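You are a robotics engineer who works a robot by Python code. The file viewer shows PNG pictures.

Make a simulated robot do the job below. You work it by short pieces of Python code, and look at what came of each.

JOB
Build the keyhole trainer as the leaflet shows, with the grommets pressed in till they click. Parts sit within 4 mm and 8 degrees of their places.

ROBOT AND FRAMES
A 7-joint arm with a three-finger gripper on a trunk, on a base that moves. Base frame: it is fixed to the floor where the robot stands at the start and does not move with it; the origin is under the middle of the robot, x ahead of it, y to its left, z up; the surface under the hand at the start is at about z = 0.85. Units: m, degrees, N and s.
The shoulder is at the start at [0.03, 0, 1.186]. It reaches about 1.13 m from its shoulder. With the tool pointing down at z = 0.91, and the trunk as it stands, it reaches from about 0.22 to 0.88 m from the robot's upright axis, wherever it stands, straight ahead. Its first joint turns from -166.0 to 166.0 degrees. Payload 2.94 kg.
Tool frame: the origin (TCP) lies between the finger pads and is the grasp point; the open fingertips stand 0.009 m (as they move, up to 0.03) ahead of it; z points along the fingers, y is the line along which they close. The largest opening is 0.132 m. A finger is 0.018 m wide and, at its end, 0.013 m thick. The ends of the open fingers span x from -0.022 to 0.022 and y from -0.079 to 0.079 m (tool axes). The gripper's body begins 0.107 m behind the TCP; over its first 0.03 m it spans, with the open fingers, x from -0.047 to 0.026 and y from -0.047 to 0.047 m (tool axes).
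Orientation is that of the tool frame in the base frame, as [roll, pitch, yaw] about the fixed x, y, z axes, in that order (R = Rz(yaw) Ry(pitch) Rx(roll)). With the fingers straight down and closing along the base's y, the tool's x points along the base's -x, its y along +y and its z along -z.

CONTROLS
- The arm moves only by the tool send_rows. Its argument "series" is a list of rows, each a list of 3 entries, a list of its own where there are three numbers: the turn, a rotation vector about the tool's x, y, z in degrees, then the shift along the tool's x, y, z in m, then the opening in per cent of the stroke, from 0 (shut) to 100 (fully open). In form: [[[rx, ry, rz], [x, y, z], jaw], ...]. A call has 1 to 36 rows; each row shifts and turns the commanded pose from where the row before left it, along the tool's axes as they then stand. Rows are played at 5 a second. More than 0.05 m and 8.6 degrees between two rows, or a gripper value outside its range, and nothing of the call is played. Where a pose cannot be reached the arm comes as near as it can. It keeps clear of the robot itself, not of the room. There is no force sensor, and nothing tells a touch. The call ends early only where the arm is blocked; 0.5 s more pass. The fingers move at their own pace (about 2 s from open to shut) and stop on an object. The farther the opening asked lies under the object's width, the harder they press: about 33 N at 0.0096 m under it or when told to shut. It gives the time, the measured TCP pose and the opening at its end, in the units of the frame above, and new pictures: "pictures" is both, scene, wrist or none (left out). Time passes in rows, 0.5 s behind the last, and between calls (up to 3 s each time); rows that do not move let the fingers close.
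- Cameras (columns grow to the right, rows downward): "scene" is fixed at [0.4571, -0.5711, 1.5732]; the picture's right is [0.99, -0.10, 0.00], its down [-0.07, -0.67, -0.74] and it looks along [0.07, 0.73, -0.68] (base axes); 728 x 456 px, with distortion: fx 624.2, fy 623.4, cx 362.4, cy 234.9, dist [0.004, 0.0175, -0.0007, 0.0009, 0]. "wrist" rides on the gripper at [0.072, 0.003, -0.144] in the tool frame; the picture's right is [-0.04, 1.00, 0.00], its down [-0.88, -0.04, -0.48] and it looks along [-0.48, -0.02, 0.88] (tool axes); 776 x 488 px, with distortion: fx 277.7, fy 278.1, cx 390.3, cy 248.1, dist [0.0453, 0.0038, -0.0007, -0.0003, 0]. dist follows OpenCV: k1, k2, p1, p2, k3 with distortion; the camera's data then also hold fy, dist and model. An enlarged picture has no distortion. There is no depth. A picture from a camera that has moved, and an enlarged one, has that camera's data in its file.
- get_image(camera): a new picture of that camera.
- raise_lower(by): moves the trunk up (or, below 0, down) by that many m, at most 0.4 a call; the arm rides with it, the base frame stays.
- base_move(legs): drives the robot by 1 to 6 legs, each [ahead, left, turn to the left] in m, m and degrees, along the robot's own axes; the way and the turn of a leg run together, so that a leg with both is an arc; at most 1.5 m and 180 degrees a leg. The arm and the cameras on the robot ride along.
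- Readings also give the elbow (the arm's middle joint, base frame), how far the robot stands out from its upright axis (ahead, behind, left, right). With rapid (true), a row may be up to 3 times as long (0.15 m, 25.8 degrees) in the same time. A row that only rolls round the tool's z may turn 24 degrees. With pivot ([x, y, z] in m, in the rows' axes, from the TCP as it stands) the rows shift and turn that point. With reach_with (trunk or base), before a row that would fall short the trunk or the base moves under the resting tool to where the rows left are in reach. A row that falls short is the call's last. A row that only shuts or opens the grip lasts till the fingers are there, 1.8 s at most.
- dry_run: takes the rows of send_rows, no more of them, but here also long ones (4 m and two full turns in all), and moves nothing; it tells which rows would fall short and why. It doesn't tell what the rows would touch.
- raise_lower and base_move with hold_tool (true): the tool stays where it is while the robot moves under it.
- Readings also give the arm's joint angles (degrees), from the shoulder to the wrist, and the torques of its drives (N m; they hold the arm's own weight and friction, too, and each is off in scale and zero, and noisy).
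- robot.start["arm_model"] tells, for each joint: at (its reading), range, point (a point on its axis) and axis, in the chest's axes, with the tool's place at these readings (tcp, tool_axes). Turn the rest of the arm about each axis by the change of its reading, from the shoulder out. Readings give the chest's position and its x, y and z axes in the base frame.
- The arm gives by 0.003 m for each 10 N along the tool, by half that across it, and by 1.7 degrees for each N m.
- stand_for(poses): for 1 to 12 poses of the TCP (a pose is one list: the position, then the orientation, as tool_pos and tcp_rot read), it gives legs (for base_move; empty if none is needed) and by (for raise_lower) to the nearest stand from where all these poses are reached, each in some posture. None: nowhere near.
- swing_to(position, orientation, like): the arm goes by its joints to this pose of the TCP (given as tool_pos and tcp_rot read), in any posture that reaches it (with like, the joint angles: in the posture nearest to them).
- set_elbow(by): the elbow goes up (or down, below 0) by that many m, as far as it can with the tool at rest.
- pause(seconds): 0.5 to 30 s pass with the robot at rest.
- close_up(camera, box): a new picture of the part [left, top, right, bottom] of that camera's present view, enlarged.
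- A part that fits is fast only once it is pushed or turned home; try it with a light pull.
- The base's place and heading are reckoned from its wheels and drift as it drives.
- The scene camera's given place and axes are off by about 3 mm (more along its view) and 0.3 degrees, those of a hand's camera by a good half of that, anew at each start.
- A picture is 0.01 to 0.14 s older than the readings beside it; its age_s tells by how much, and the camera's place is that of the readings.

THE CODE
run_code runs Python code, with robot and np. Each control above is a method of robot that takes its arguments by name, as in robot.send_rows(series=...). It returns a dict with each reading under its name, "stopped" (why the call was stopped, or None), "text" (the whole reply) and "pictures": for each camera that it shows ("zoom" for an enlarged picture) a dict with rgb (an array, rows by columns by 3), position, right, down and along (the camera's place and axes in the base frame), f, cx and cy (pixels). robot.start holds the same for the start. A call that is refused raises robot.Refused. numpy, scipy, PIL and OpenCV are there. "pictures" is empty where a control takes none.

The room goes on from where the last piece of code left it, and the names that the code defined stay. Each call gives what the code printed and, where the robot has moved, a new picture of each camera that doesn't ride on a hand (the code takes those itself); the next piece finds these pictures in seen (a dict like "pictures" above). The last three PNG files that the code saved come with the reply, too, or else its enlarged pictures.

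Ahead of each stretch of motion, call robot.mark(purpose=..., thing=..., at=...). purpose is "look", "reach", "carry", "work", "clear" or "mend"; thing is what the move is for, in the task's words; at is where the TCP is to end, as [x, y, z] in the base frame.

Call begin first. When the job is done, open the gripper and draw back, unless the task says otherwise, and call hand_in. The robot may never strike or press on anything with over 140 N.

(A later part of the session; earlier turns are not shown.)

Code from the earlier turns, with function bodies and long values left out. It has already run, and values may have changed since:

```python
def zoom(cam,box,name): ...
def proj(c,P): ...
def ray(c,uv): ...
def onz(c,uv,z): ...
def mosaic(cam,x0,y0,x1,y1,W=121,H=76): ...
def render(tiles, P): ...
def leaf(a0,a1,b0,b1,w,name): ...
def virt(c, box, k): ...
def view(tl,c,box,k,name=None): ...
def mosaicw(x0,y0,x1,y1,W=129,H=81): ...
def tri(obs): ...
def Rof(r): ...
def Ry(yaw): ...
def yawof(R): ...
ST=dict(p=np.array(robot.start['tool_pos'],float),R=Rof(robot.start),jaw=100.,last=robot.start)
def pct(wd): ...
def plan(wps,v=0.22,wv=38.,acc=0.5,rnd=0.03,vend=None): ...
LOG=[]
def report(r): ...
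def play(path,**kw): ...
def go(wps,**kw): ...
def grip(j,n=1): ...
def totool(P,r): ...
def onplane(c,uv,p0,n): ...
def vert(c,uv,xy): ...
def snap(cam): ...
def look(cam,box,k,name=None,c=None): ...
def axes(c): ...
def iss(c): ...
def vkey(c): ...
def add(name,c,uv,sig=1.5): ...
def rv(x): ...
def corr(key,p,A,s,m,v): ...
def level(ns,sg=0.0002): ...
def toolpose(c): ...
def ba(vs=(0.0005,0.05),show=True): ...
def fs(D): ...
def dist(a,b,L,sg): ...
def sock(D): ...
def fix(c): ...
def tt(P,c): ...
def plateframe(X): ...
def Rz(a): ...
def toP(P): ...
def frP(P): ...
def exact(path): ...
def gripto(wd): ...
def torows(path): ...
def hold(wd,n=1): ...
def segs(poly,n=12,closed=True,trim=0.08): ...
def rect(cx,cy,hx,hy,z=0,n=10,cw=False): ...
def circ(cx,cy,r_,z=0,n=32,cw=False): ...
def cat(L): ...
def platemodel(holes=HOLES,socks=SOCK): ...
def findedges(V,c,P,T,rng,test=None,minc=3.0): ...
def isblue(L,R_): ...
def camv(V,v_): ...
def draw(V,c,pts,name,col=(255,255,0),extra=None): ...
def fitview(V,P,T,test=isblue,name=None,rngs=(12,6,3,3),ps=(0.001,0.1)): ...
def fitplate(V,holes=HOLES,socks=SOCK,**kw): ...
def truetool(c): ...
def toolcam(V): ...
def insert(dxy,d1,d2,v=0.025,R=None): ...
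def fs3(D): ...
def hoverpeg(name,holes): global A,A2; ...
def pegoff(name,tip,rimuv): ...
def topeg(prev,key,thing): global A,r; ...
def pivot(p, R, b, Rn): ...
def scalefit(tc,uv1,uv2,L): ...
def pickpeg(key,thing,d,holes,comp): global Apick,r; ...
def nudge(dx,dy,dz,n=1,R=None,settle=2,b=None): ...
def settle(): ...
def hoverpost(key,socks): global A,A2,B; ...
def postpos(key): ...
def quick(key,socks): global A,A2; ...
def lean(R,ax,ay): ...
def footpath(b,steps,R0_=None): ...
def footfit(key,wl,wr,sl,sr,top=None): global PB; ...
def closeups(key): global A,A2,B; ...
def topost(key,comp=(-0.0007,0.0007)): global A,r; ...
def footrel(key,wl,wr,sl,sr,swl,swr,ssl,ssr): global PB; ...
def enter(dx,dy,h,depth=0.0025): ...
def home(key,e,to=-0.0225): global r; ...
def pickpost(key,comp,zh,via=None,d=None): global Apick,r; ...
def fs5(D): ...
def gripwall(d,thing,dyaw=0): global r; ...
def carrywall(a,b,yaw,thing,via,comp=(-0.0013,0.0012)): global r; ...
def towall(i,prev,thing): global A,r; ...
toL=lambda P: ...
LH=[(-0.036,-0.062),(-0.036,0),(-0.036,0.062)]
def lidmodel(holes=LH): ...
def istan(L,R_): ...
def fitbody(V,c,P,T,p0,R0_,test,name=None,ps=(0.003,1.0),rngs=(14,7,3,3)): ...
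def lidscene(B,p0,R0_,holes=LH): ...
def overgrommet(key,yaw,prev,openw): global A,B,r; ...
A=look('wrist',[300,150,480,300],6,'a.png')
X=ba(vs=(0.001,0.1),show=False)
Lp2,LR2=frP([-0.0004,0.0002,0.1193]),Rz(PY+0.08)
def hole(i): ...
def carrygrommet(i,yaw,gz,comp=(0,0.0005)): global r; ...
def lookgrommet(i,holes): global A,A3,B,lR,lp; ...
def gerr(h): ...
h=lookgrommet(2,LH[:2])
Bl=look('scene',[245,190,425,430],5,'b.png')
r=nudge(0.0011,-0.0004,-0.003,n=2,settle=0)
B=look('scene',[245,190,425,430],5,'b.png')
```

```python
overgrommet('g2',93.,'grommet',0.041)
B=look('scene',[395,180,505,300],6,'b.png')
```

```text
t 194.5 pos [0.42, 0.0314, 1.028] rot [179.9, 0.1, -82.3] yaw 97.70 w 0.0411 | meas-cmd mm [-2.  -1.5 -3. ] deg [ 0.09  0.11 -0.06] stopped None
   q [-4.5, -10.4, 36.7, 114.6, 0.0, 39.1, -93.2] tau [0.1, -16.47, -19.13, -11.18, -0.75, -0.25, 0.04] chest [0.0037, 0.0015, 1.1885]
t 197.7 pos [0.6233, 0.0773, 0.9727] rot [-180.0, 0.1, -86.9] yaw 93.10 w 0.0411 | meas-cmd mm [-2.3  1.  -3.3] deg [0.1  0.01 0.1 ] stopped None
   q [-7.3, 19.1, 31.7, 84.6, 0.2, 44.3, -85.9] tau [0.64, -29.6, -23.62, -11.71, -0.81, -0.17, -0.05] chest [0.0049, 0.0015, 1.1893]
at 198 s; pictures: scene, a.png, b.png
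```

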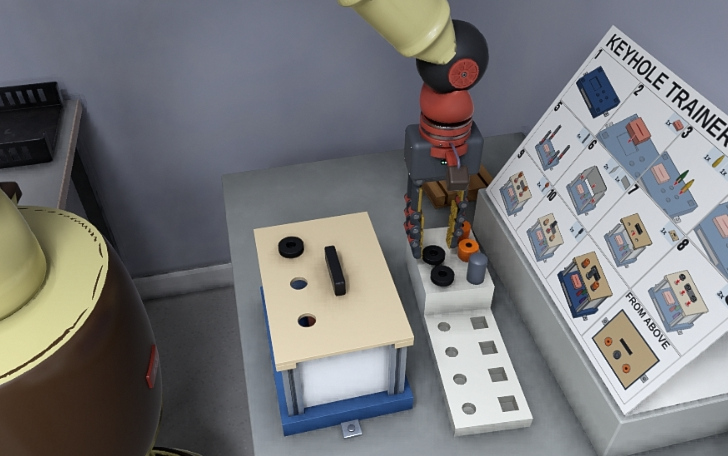

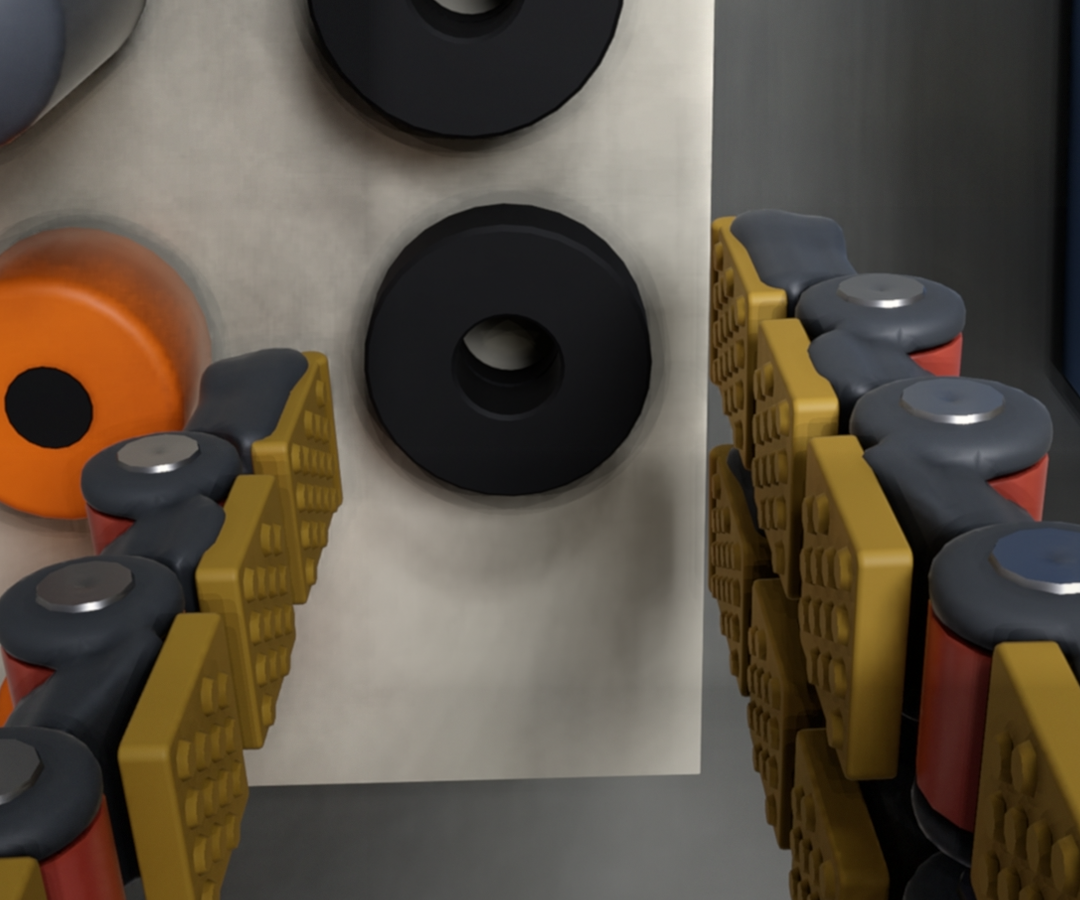

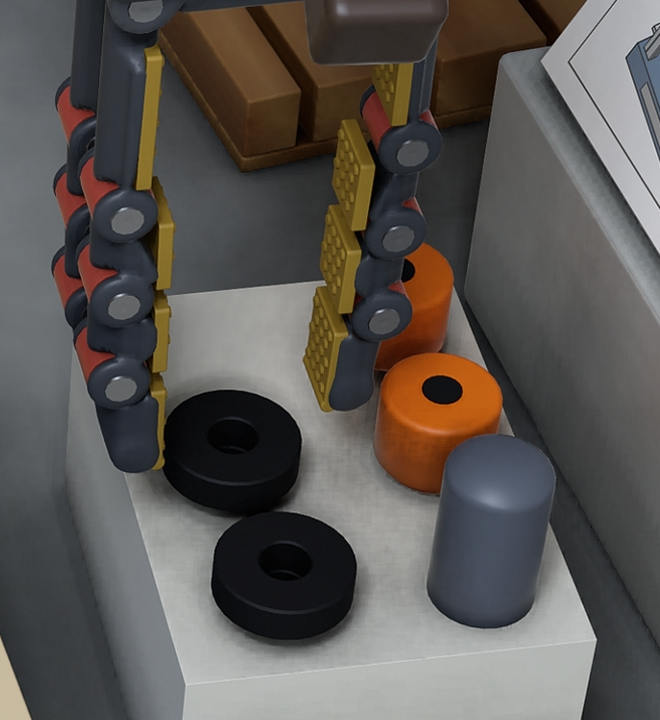

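```python
def ontoolz(V,uv,z): return onz(toolcam(V),uv,z)[0]
c=ontoolz(A,(508.5,366.5),0.0407); print(np.round(c*1000,2))
l=ontoolz(A,(366,362),0.0417); rr=ontoolz(A,(651,356),0.0417); print('dia',np.linalg.norm(l-rr)*1000,(l+rr)/2*1000)
o=ontoolz(A,(48.5,408),0.0323); print('o2 in tool',np.round(o*1000,2), 'world',np.round(onz(fix(A),(48.5,408),0.9404),4))
B2=look('scene',[245,190,425,430],5)
p_,R_=lidscene(B2,Lp2,LR2,LH[:2])
```

```text
[ 1.87 -1.64 40.7 ]
dia 33.50802471270214 [ 2.4273 -1.6446 41.7   ]
o2 in tool [  2.26 -53.62  32.3 ] world [[0.678  0.0778 0.9404]]
fit n 183 med 0.02 d [ 0.25 -0.08  0.64 -0.1  -0.03 -0.14] sd [0.13 0.87 0.82 0.15 0.3  0.11]
lid [ -0.2   0.1 119.9] [-0.1  -0.02 -0.06]
at 198 s; pictures: 1627_zoom.png, 1628_zoom.png, 1629_zoom.png
```

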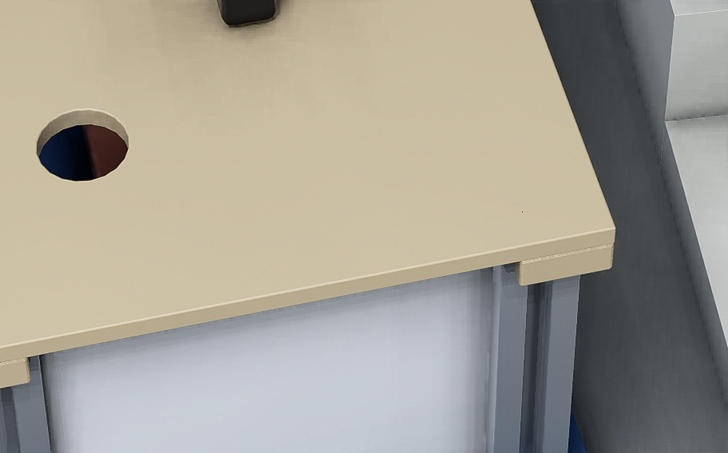

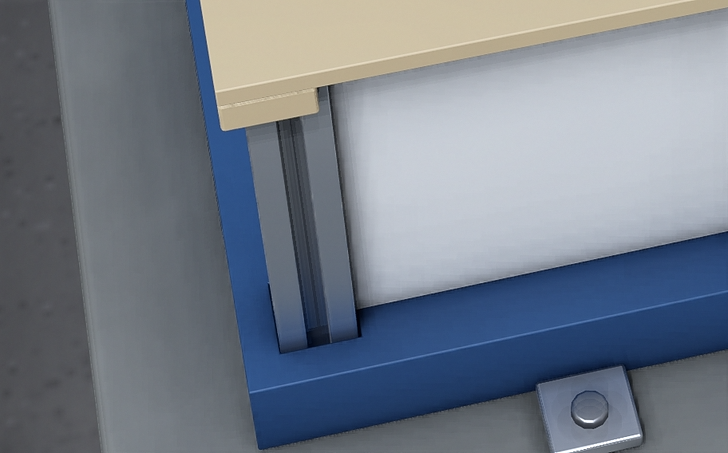

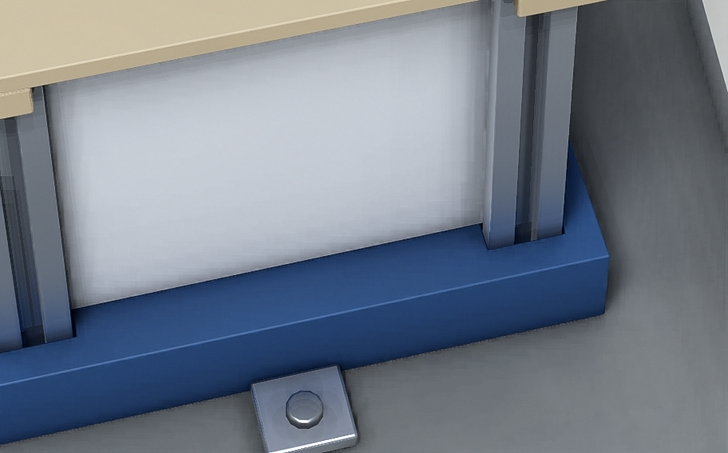

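```python
Lp2=frP([-0.0002,0.0001,0.1194])
for p,R,r in LOG[-14:]:
    print(r['t'],np.round(p*1000,1),np.round((np.array(r['tool_pos'])-p)*1000,1),round(yawof(R),1),r['gripper_width'],r['joint angles'][:2],r['joint torques'])
```

```text
171.8 [445.4 271.6 899.5] [-1.3 -0.  -2.6] 101.2 0.014 [-33.0, 12.3] [0.47, -25.23, -21.36, -9.29, -0.74, -0.41, 0.02]
176.2 [ 475.8  -21.2 1046. ] [ 0.8 -1.3 -2.4] 97.8 0.014 [3.0, -4.6] [1.09, -21.05, -22.52, -12.46, -0.65, -0.06, -0.02]
177.3 [ 475.6  -21.3 1035.5] [-2.1 -1.6 -2.2] 97.8 0.014 [3.2, -4.1] [1.63, -20.72, -21.62, -12.06, -0.68, -0.23, 0.01]
178.1 [ 476.2  -20.9 1028.9] [ 0.4 -1.5 -1.7] 97.8 0.014 [3.1, -3.6] [-0.02, -19.51, -21.19, -11.76, -0.6, -0.3, -0.07]
182.1 [622.2 120.  976. ] [-0.5  0.3 -2.7] 93.0 0.0409 [-11.5, 19.9] [0.69, -30.0, -23.3, -11.71, -0.68, -0.22, 0.0]
183.1 [622.7 117.9 956.8] [-0.4 -0.9 -1.7] 93.0 0.0409 [-11.2, 21.1] [0.79, -30.28, -24.03, -11.21, -0.76, -0.26, 0.01]
187.3 [ 420.4   33.4 1041.9] [-0.4  0.3 -1.7] 97.8 0.032 [-4.8, -11.3] [0.68, -15.5, -19.16, -10.95, -0.69, -0.07, 0.1]
188.3 [ 420.7   33.  1038.2] [-0.5 -0.7 -2.8] 97.8 0.032 [-4.7, -11.0] [0.45, -16.01, -19.14, -10.72, -0.7, -0.24, 0.0]
189.3 [ 420.8   33.2 1033.2] [ 0.5 -0.8 -2.1] 97.8 0.032 [-4.7, -10.6] [0.95, -16.38, -19.38, -10.86, -0.61, -0.32, -0.1]
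190.1 [ 420.8   33.2 1028.2] [ 1.3 -0.6  1.2] 97.8 0.032 [-4.8, -10.3] [0.3, -13.01, -16.01, -9.12, -0.59, -0.62, 0.06]
190.9 [ 420.8   33.2 1023.2] [ 1.2 -0.7  5.8] 97.8 0.032 [-4.8, -10.1] [0.72, -8.75, -11.43, -6.66, -0.5, -1.27, -0.09]
192.2 [ 420.8   33.2 1034. ] [-2.1 -0.6 -2.7] 97.8 0.032 [-4.8, -10.7] [1.62, -16.14, -20.34, -11.67, -0.64, -0.16, -0.04]
193.5 [ 422.    32.9 1031. ] [-0.6 -0.4 -1.3] 97.8 0.032 [-4.6, -10.4] [0.79, -14.33, -17.51, -10.06, -0.84, -0.24, 0.0]
197.7 [625.6  76.3 976. ] [-2.3  1.  -3.3] 93.0 0.0411 [-7.3, 19.1] [0.64, -29.6, -23.62, -11.71, -0.81, -0.17, -0.05]
at 198 s; pictures: none, as the robot has not moved
```

```python
tgt=ST['p']+np.array([0.0013,-0.0006,-0.0193])
robot.mark(purpose='reach',thing='grommet',at=tgt.tolist())
r=go([(tgt+[0,0,0.012],None,None,0.05),(tgt,None,None,0.04)],rnd=0.004)
A=look('wrist',[300,150,480,300],6,'a.png')
B=look('scene',[395,200,505,300],7,'b.png')
```

```text
t 198.8 pos [0.6267, 0.0753, 0.9536] rot [-180.0, 0.1, -86.9] yaw 93.10 w 0.0411 | meas-cmd mm [-0.2 -0.4 -3.1] deg [0.1  0.01 0.1 ] stopped None
   q [-7.0, 20.8, 32.4, 83.9, 0.2, 42.6, -86.2] tau [0.81, -29.67, -23.63, -11.31, -0.69, -0.21, 0.05] chest [0.0051, 0.0015, 1.1893]
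at 199 s; pictures: scene, a.png, b.png
```

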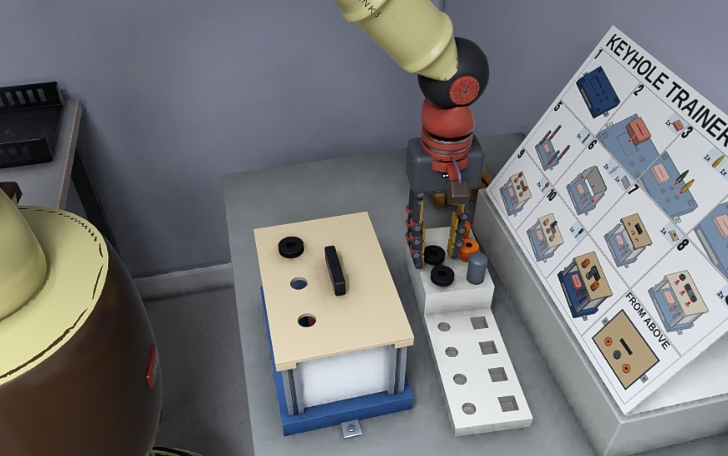

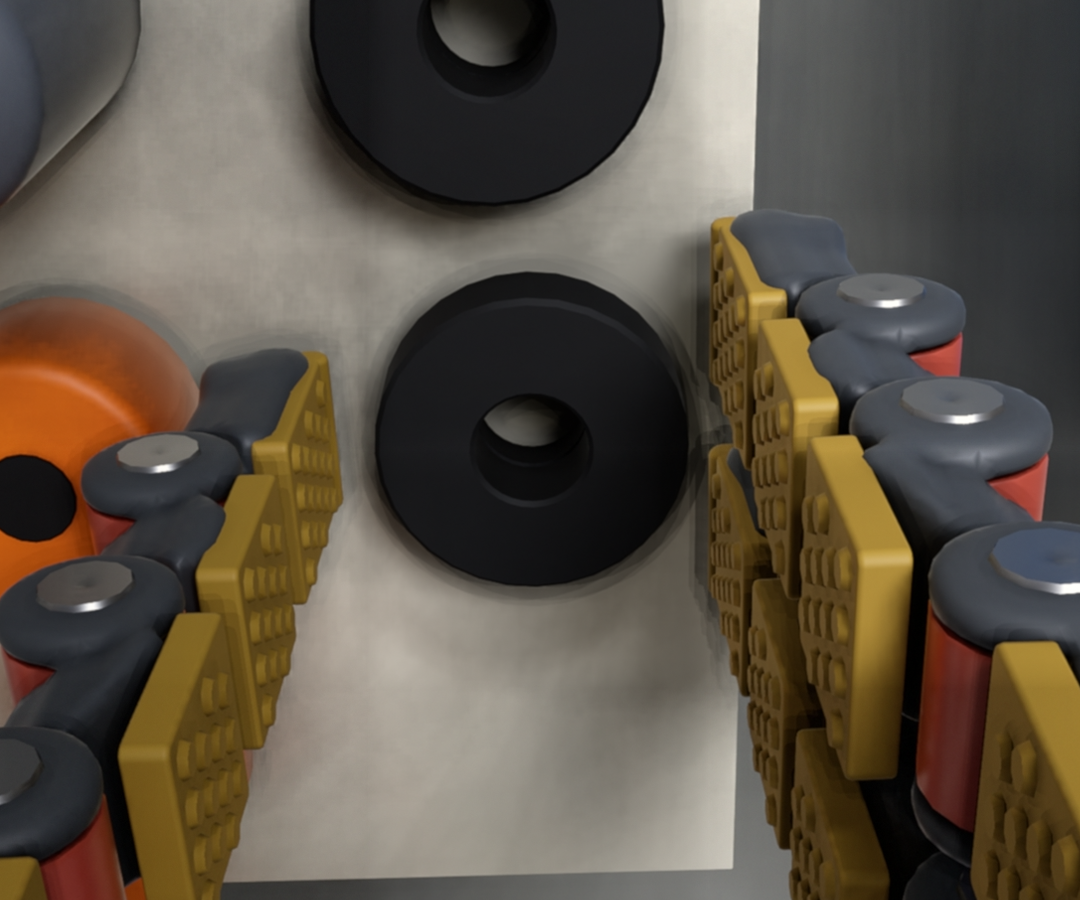

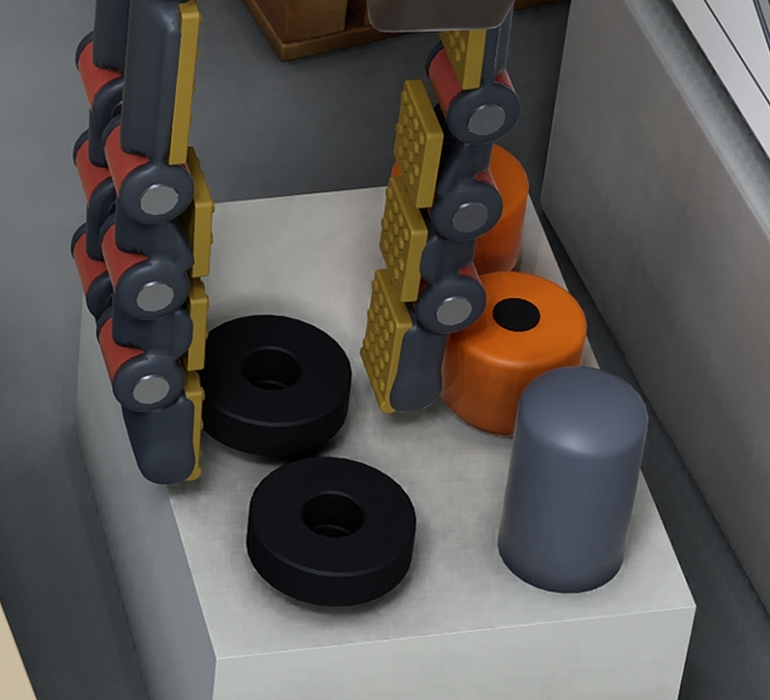

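```python
for z in (0.021,0.022,0.023):
    l=ontoolz(A,(376,445),z+0.001); rr=ontoolz(A,(688,438),z+0.001); print(z,np.round(ontoolz(A,(531.5,450),z)*1000,2),'dia',np.linalg.norm(l-rr)*1000)
r=gripto(0.0275)
A=look('wrist',[300,150,480,300],6,'a.png')
```

```text
0.021 [-0.24  1.07 21.  ] dia 33.61263204547334
0.022 [-0.68  1.05 22.  ] dia 33.81597742356584
0.023 [-1.11  1.02 23.  ] dia 34.01932280165834
t 199.7 pos [0.6256, 0.0756, 0.9528] rot [179.9, 0.0, -86.9] yaw 93.10 w 0.0323 | meas-cmd mm [-1.3 -0.1 -3.9] deg [-0.01  0.1   0.1 ] stopped None
   q [-7.1, 20.7, 32.5, 84.0, 0.1, 42.5, -86.1] tau [1.14, -29.19, -23.26, -11.37, -0.73, -0.2, 0.02] chest [0.005, 0.0015, 1.1893]
at 200 s; pictures: scene, a.png
```

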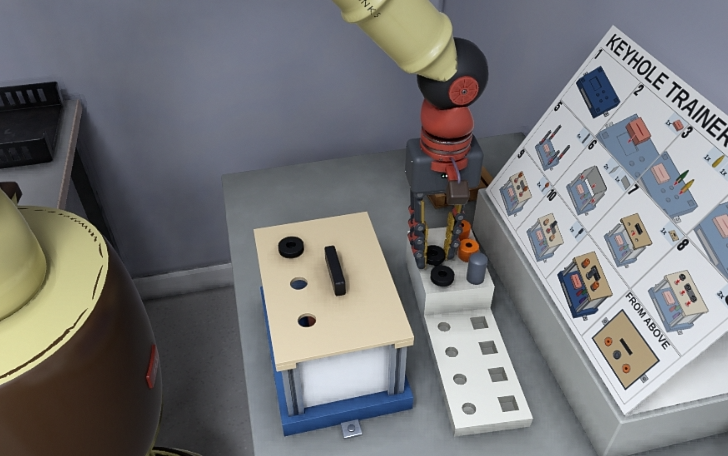

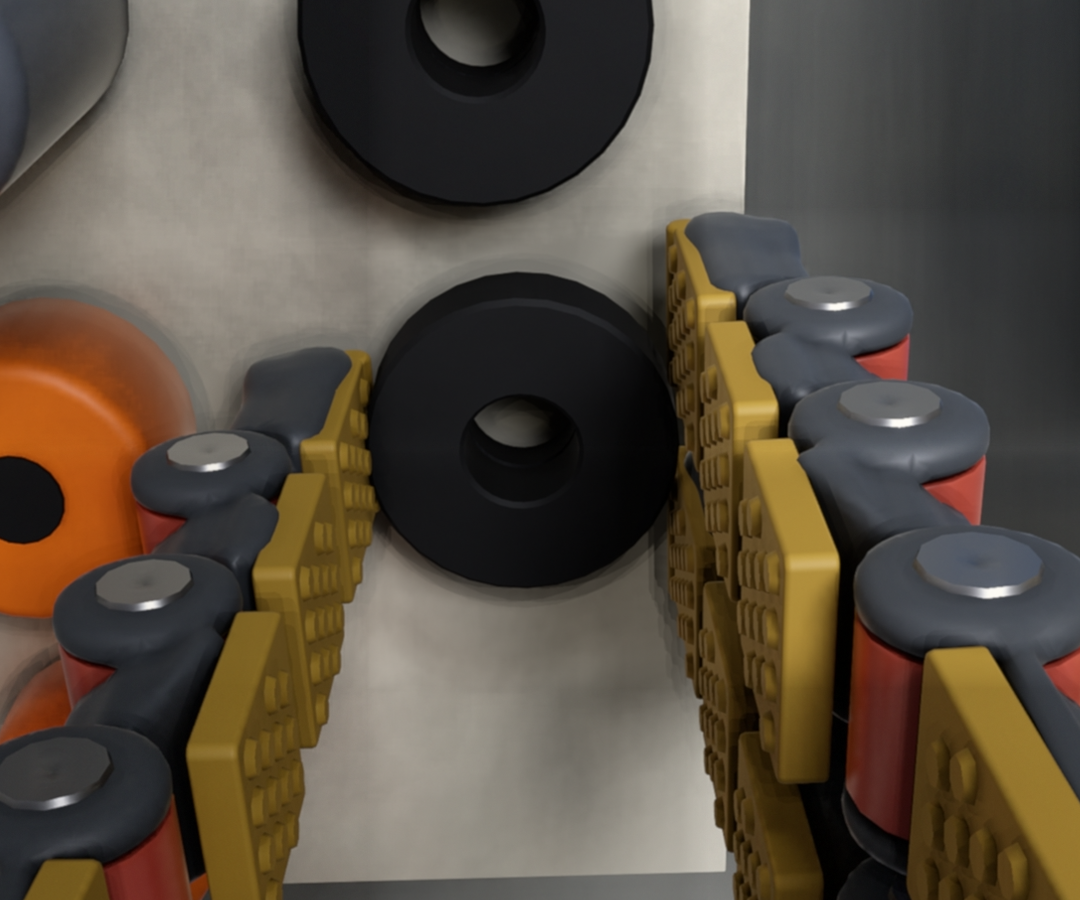

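```python
GT=ontoolz(A,(521,451),0.0217); print(GT)
carrygrommet(0,97.8,0.0217,comp=(0,-0.0003))
h=lookgrommet(0,[LH[0]]); e,ht=gerr(h)
A2=look('wrist',[300,150,480,300],6,'b.png')
```

```text
[-0.0006 -0.0001  0.0217]
t 203.7 pos [0.4364, -0.0904, 1.0405] rot [179.8, 0.0, -82.2] yaw 97.80 w 0.0323 | meas-cmd mm [-1.1 -0.1 -1.2] deg [-0.03  0.2   0.  ] stopped None
   q [12.7, -8.1, 35.4, 111.1, -0.2, 41.5, -110.2] tau [0.87, -17.25, -20.14, -11.27, -0.78, -0.08, 0.01] chest [0.0042, 0.0011, 1.1893]
fit n 144 med 0.11 d [-0.73 -0.24  0.9   0.13  0.05  0.21] sd [0.04 0.08 0.1  0.1  0.05 0.04]
hole in tool [-1.73 -1.09 42.82] lid normal [0.08 0.26]
to go (plate) mm [0.98 1.1 ] height 4.63
at 204 s; pictures: scene, a.png, b.png
```

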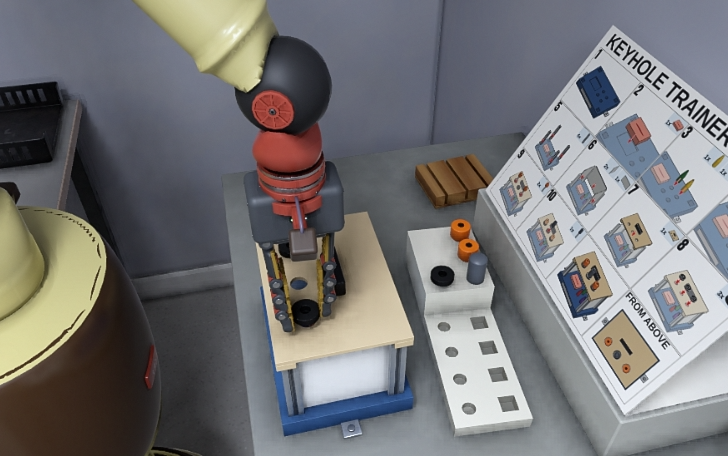

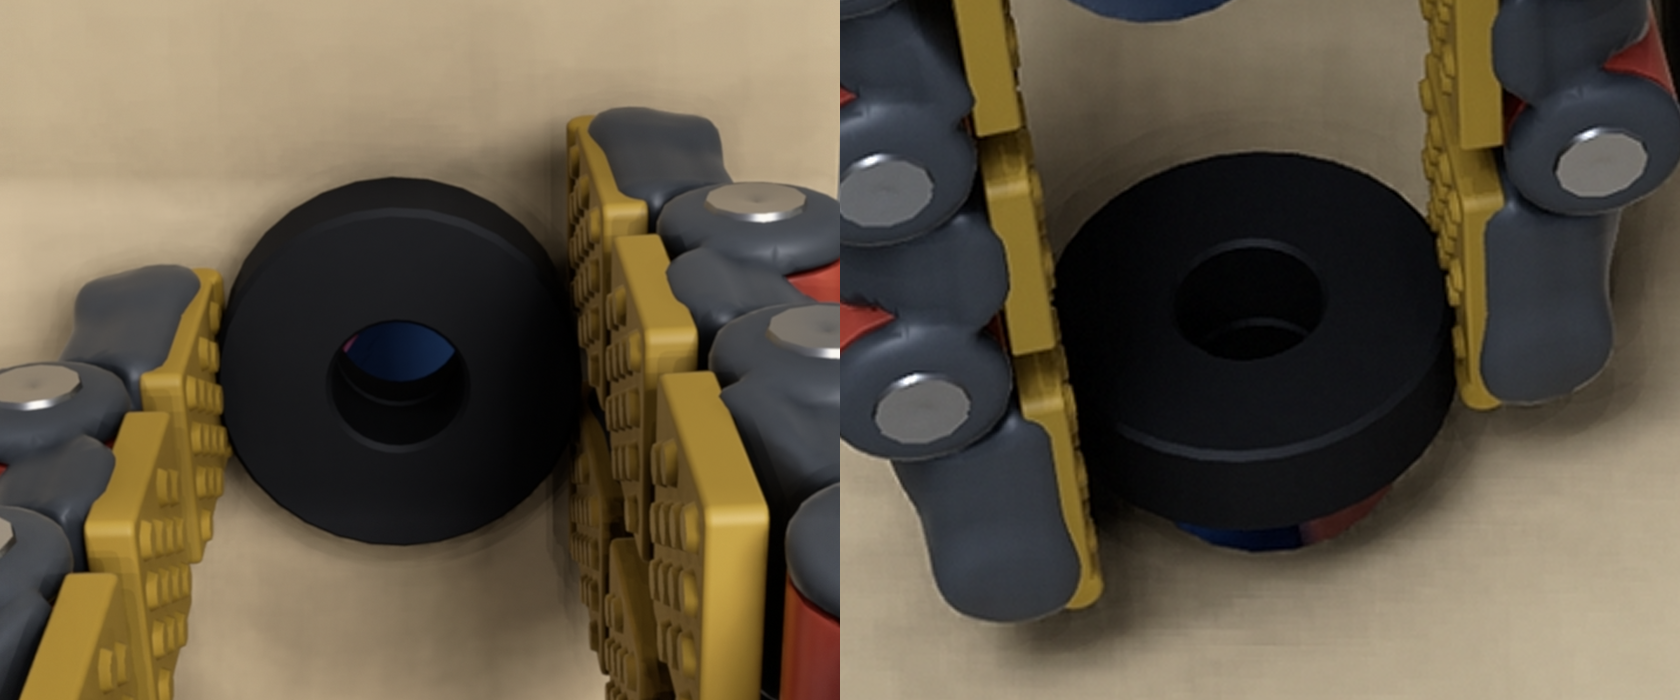

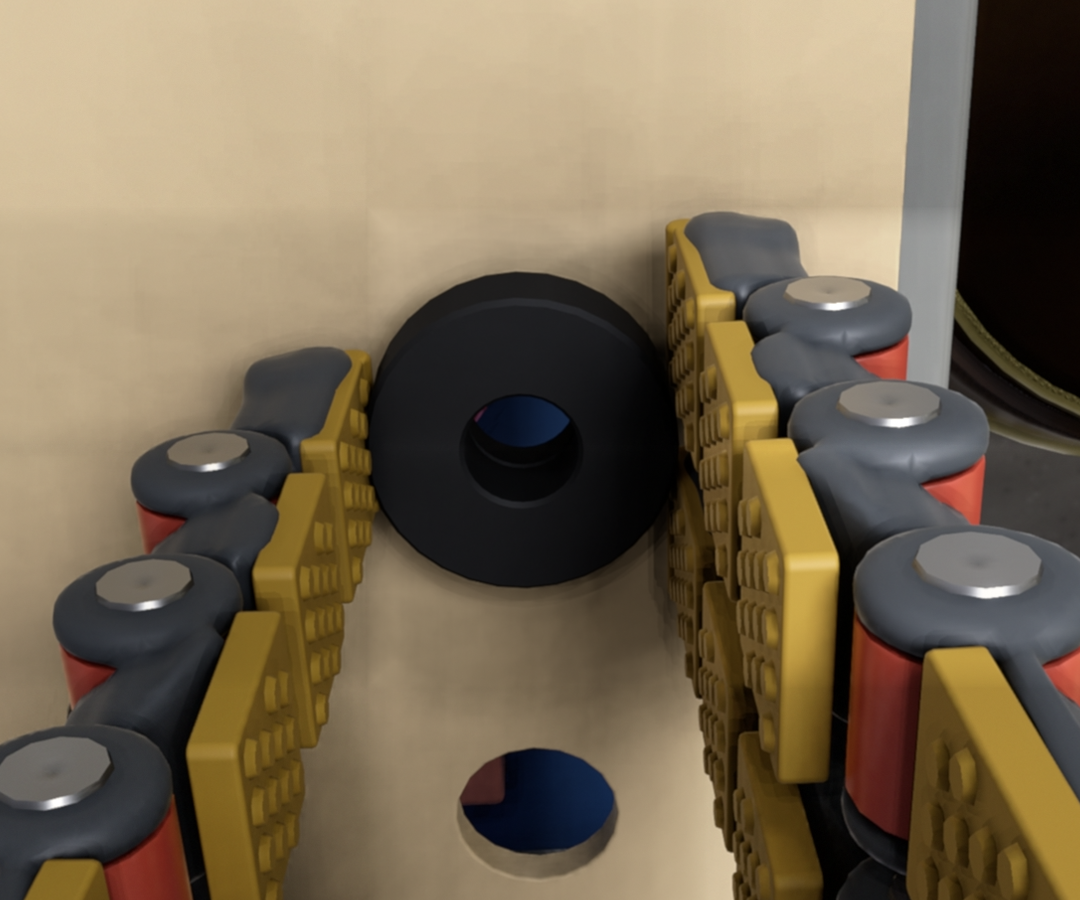

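```python
h=lookgrommet(0,[LH[1]]); e,ht=gerr(h)
r=nudge(e[0]*0.8,e[1]*0.9,-(ht-0.0013),n=2,settle=0)
h=lookgrommet(0,[LH[1]]); e,ht=gerr(h)
```

```text
fit n 179 med 0.21 d [-0.72 -0.3   0.8   0.02  0.1   0.21] sd [0.04 0.06 0.09 0.08 0.04 0.04]
hole in tool [-1.72 -1.14 42.61] lid normal [0.04 0.14]
to go (plate) mm [1.05 1.1 ] height 4.42
t 204.4 pos [0.4367, -0.0903, 1.0355] rot [179.7, 0.0, -82.2] yaw 97.80 w 0.0323 | meas-cmd mm [-1.5 -1.1 -3.1] deg [-0.04  0.3   0.  ] stopped None
   q [12.4, -7.9, 35.6, 111.1, -0.2, 41.0, -110.0] tau [1.95, -18.11, -19.72, -11.21, -0.65, -0.19, -0.06] chest [0.0043, 0.0012, 1.1893]
fit n 181 med 0.23 d [ 0.37 -2.2   1.18 -0.04  0.29  0.14] sd [0.04 0.06 0.08 0.08 0.04 0.03]
hole in tool [-0.14 -0.57 38.96] lid normal [-0.    0.18]
to go (plate) mm [ 0.49 -0.47] height 0.76
at 204 s; pictures: scene, a.png
```

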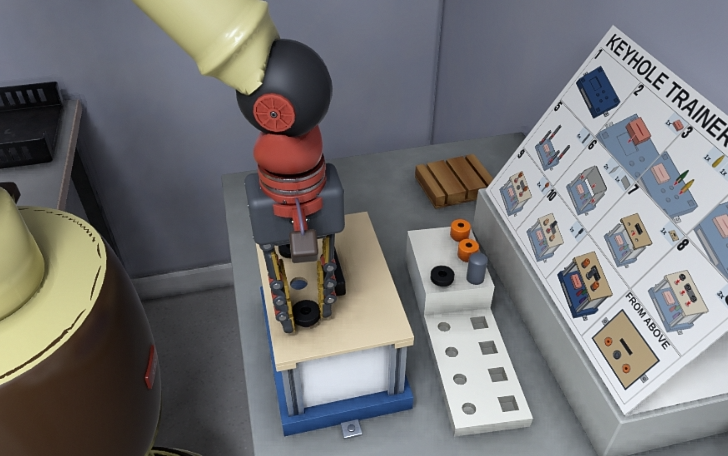

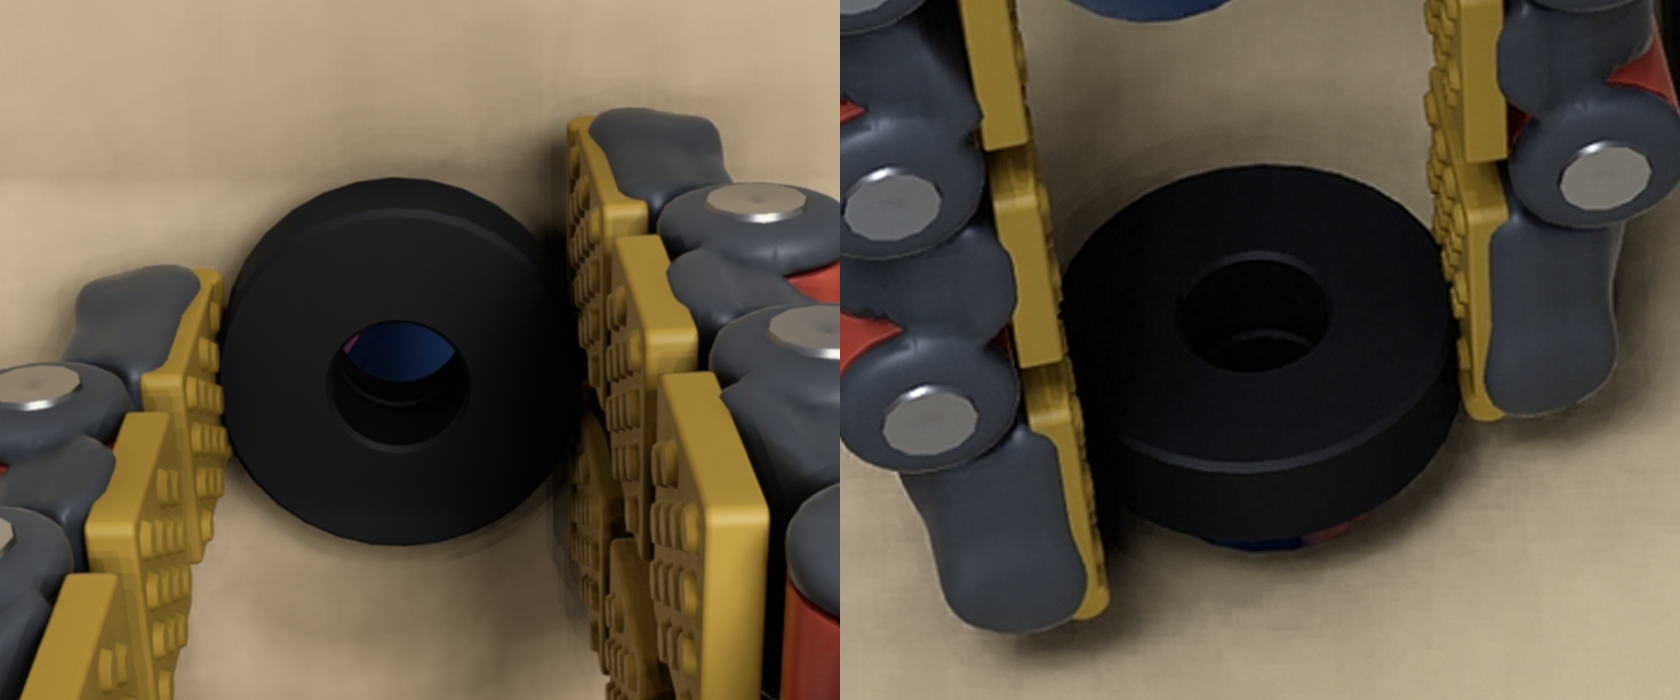

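```python
r=enter(0.0003,-0.00025,ht,0.0042)
h=lookgrommet(0,[LH[1]]); e,ht=gerr(h)
```

```text
t 205.2 pos [0.438, -0.0889, 1.0293] rot [179.7, 0.0, -82.2] yaw 97.80 w 0.0323 | meas-cmd mm [-0.6  0.5 -4.3] deg [-0.04  0.3   0.  ] stopped None
   q [12.5, -7.4, 36.1, 111.0, -0.1, 40.3, -110.1] tau [0.17, -17.58, -20.38, -10.68, -0.82, -0.37, 0.01] chest [0.0044, 0.0011, 1.1893]
fit n 184 med 0.21 d [-0.35 -0.14 -0.72 -0.11  0.16  0.17] sd [0.04 0.05 0.07 0.07 0.04 0.03]
hole in tool [-0.27 -0.   32.65] lid normal [-0.04  0.22]
to go (plate) mm [-0.06 -0.35] height -5.55
at 205 s; pictures: scene, a.png
```

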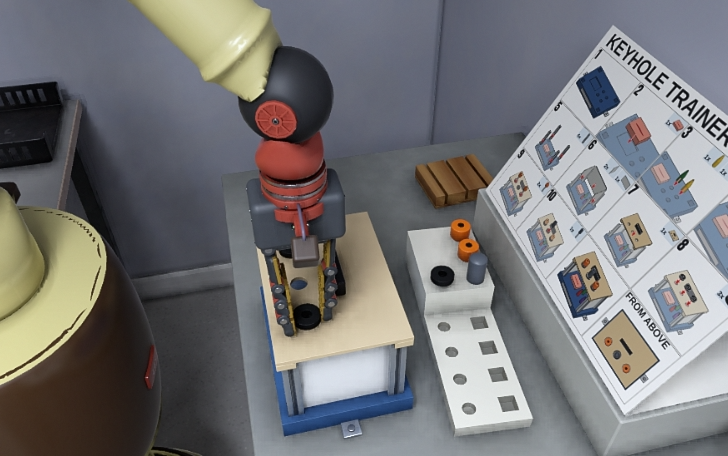

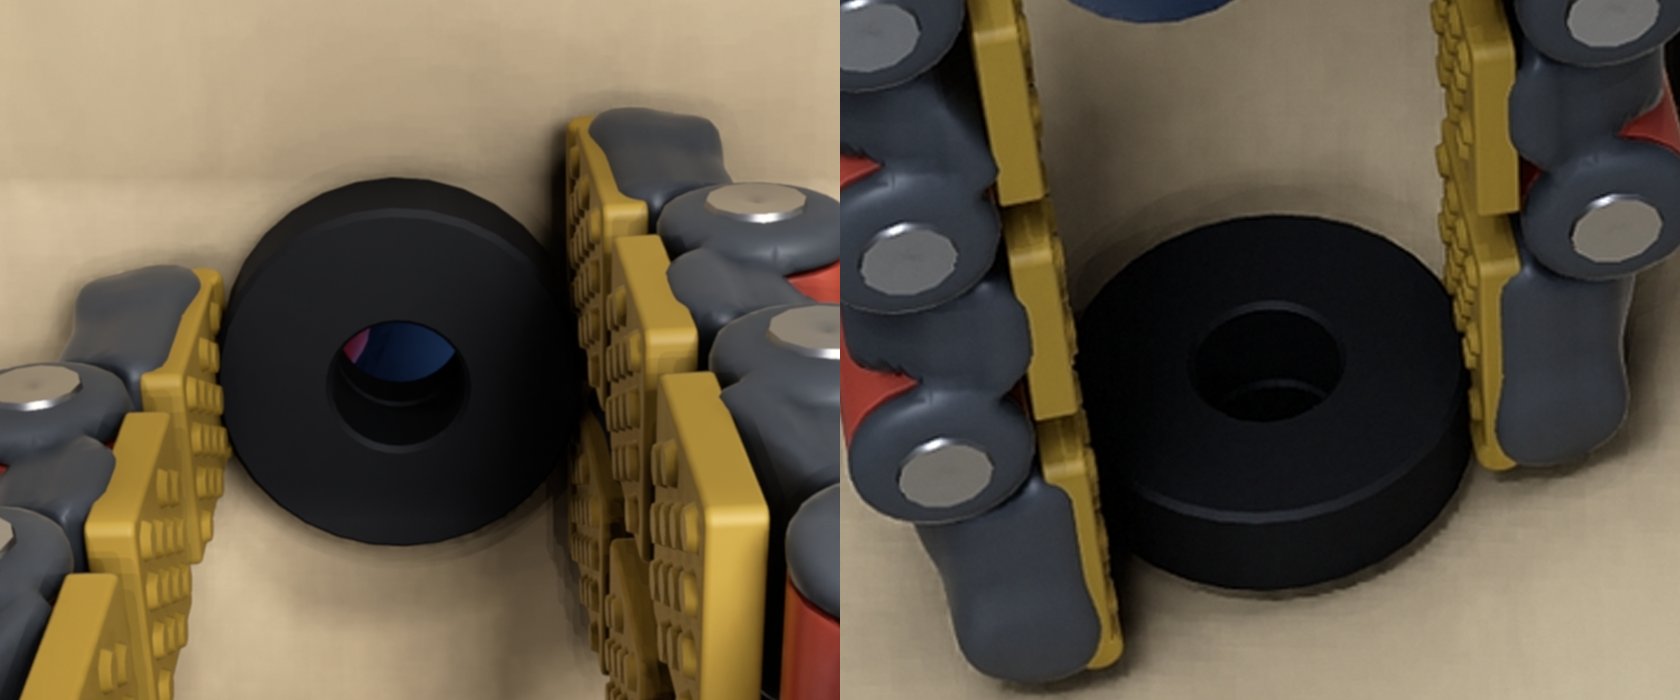

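```python
robot.mark(purpose='work',thing='grommet',at=(ST['p']-[0,0,0.009]).tolist())
ST['jaw']=pct(0.023)
r=nudge(-0.0005,-0.0001,-0.009,n=4,settle=0)
h=lookgrommet(0,[LH[1]]); e,ht=gerr(h)
A2=look('wrist',[300,150,480,300],6,'b.png')
```

```text
t 206.3 pos [0.4374, -0.0895, 1.0274] rot [179.9, 0.0, -82.1] yaw 97.90 w 0.0323 | meas-cmd mm [-0.7  0.   2.8] deg [-0.01  0.1   0.1 ] stopped None
   q [12.5, -7.0, 36.2, 110.7, 0.0, 39.8, -110.3] tau [1.37, -11.69, -14.14, -7.46, -0.95, -0.83, 0.09] chest [0.0021, 0.001, 1.19]
fit n 184 med 0.22 d [ 0.28 -1.32 -0.96 -0.    0.17  0.08] sd [0.04 0.05 0.07 0.07 0.04 0.03]
hole in tool [ 0.31 -0.08 30.65] lid normal [-0.02  0.  ]
to go (plate) mm [ 0.   -0.93] height -7.54
at 206 s; pictures: scene, a.png, b.png
```

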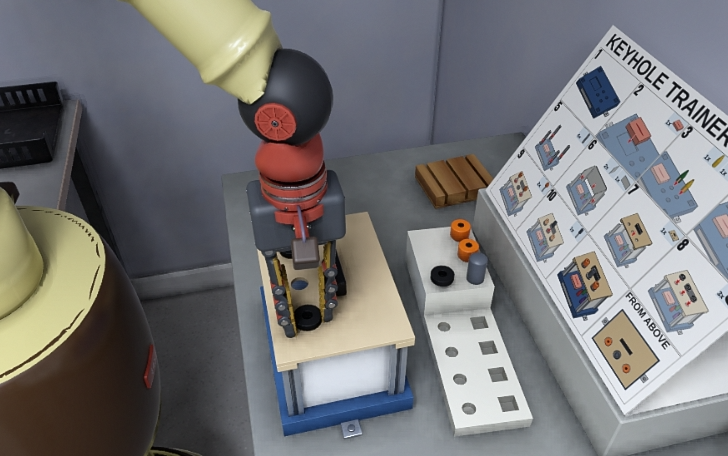

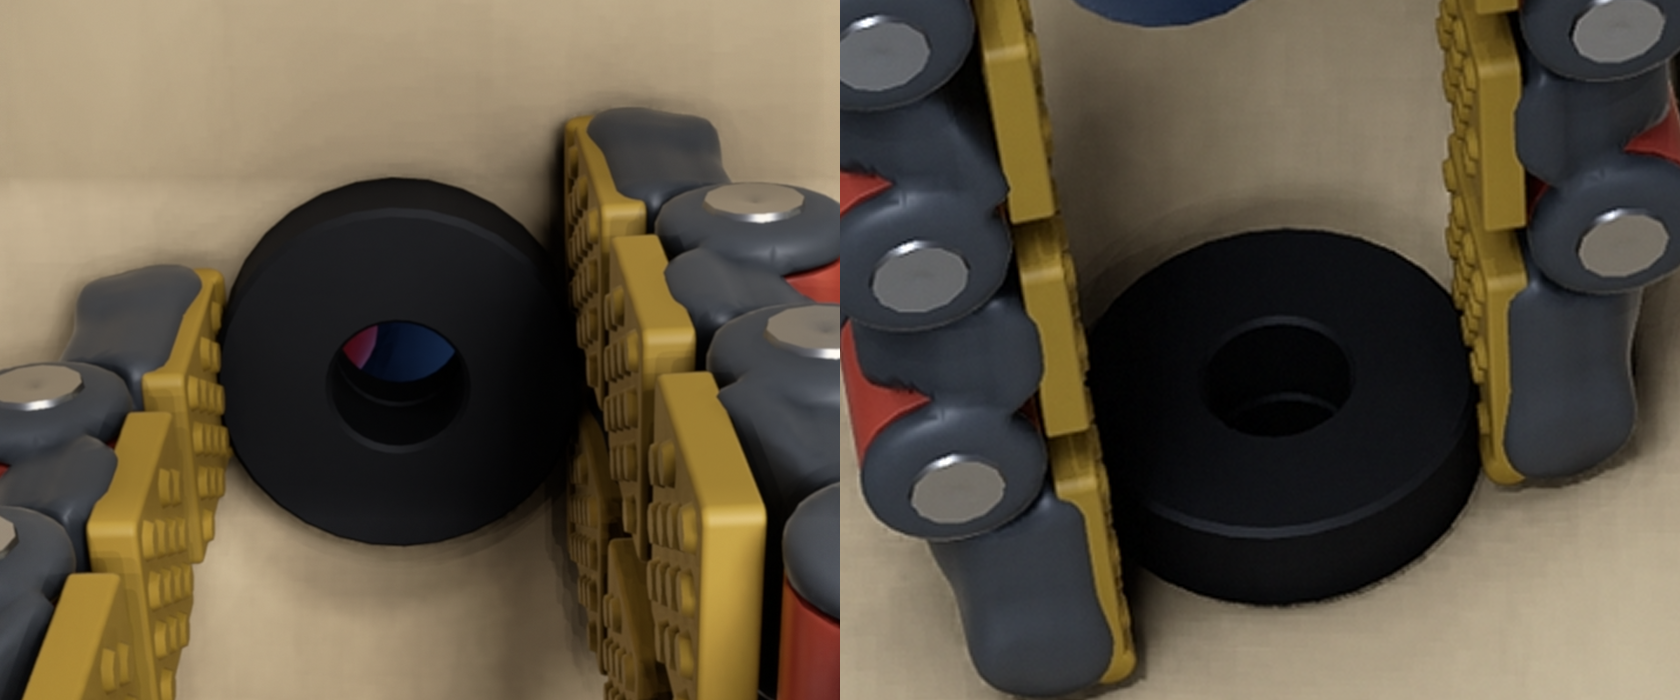

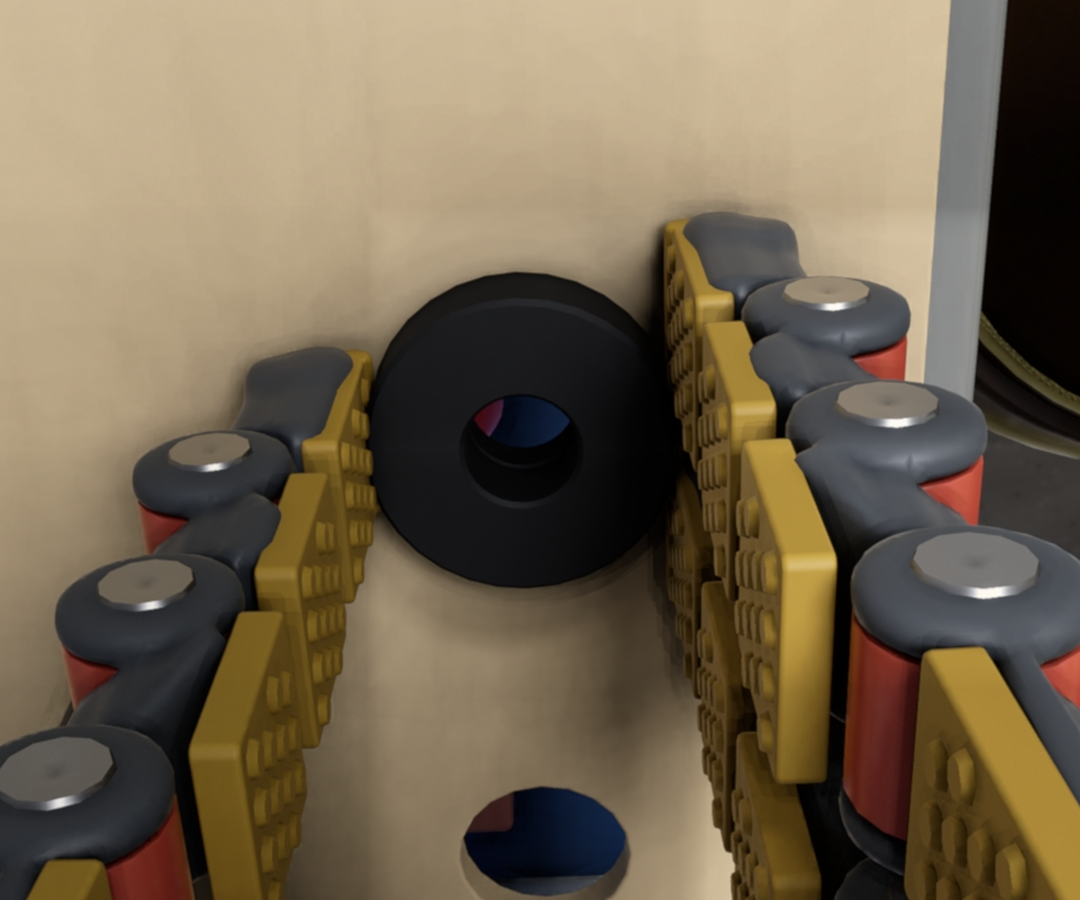

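```python
B0=look('scene',[245,190,425,430],5); p_,R_=lidscene(B0,Lp2,LR2,[LH[1]])
robot.mark(purpose='work',thing='grommet',at=(ST['p']+[0,0,0.008]).tolist())
r=nudge(0.0008,0.0002,0.0082,n=3,settle=0)
h=lookgrommet(0,[LH[1]]); e,ht=gerr(h)
B1=look('scene',[245,190,425,430],5,'b.png'); p_,R_=lidscene(B1,Lp2,LR2,[LH[1]])
```

```text
fit n 122 med 0.03 d [ 0.92 -0.7   0.65 -0.06 -0.07 -0.04] sd [0.16 1.18 1.05 0.3  0.55 0.12]
lid [  0.6  -0.7 120. ] [-0.07 -0.06  0.04]
t 207.1 pos [0.4377, -0.09, 1.0278] rot [179.8, 0.0, -82.1] yaw 97.90 w 0.0323 | meas-cmd mm [-1.1 -0.8 -5. ] deg [-0.03  0.2   0.1 ] stopped None
   q [12.5, -7.2, 36.2, 110.9, -0.1, 40.0, -110.2] tau [0.66, -18.45, -21.13, -11.54, -0.82, -0.19, 0.03] chest [0.0035, 0.0007, 1.189]
fit n 184 med 0.22 d [ 1.16 -0.43 -0.93 -0.32  0.13  0.02] sd [0.04 0.05 0.07 0.07 0.04 0.03]
hole in tool [ 0.3  -0.09 30.7 ] lid normal [-0.05  0.01]
to go (plate) mm [ 0.01 -0.92] height -7.5
fit n 122 med 0.04 d [ 0.7  -0.98  0.68 -0.18 -0.   -0.05] sd [0.16 1.18 1.05 0.3  0.55 0.12]
lid [  0.4  -1.  120.1] [-0.18  0.02  0.03]
at 207 s; pictures: scene, a.png, b.png
```

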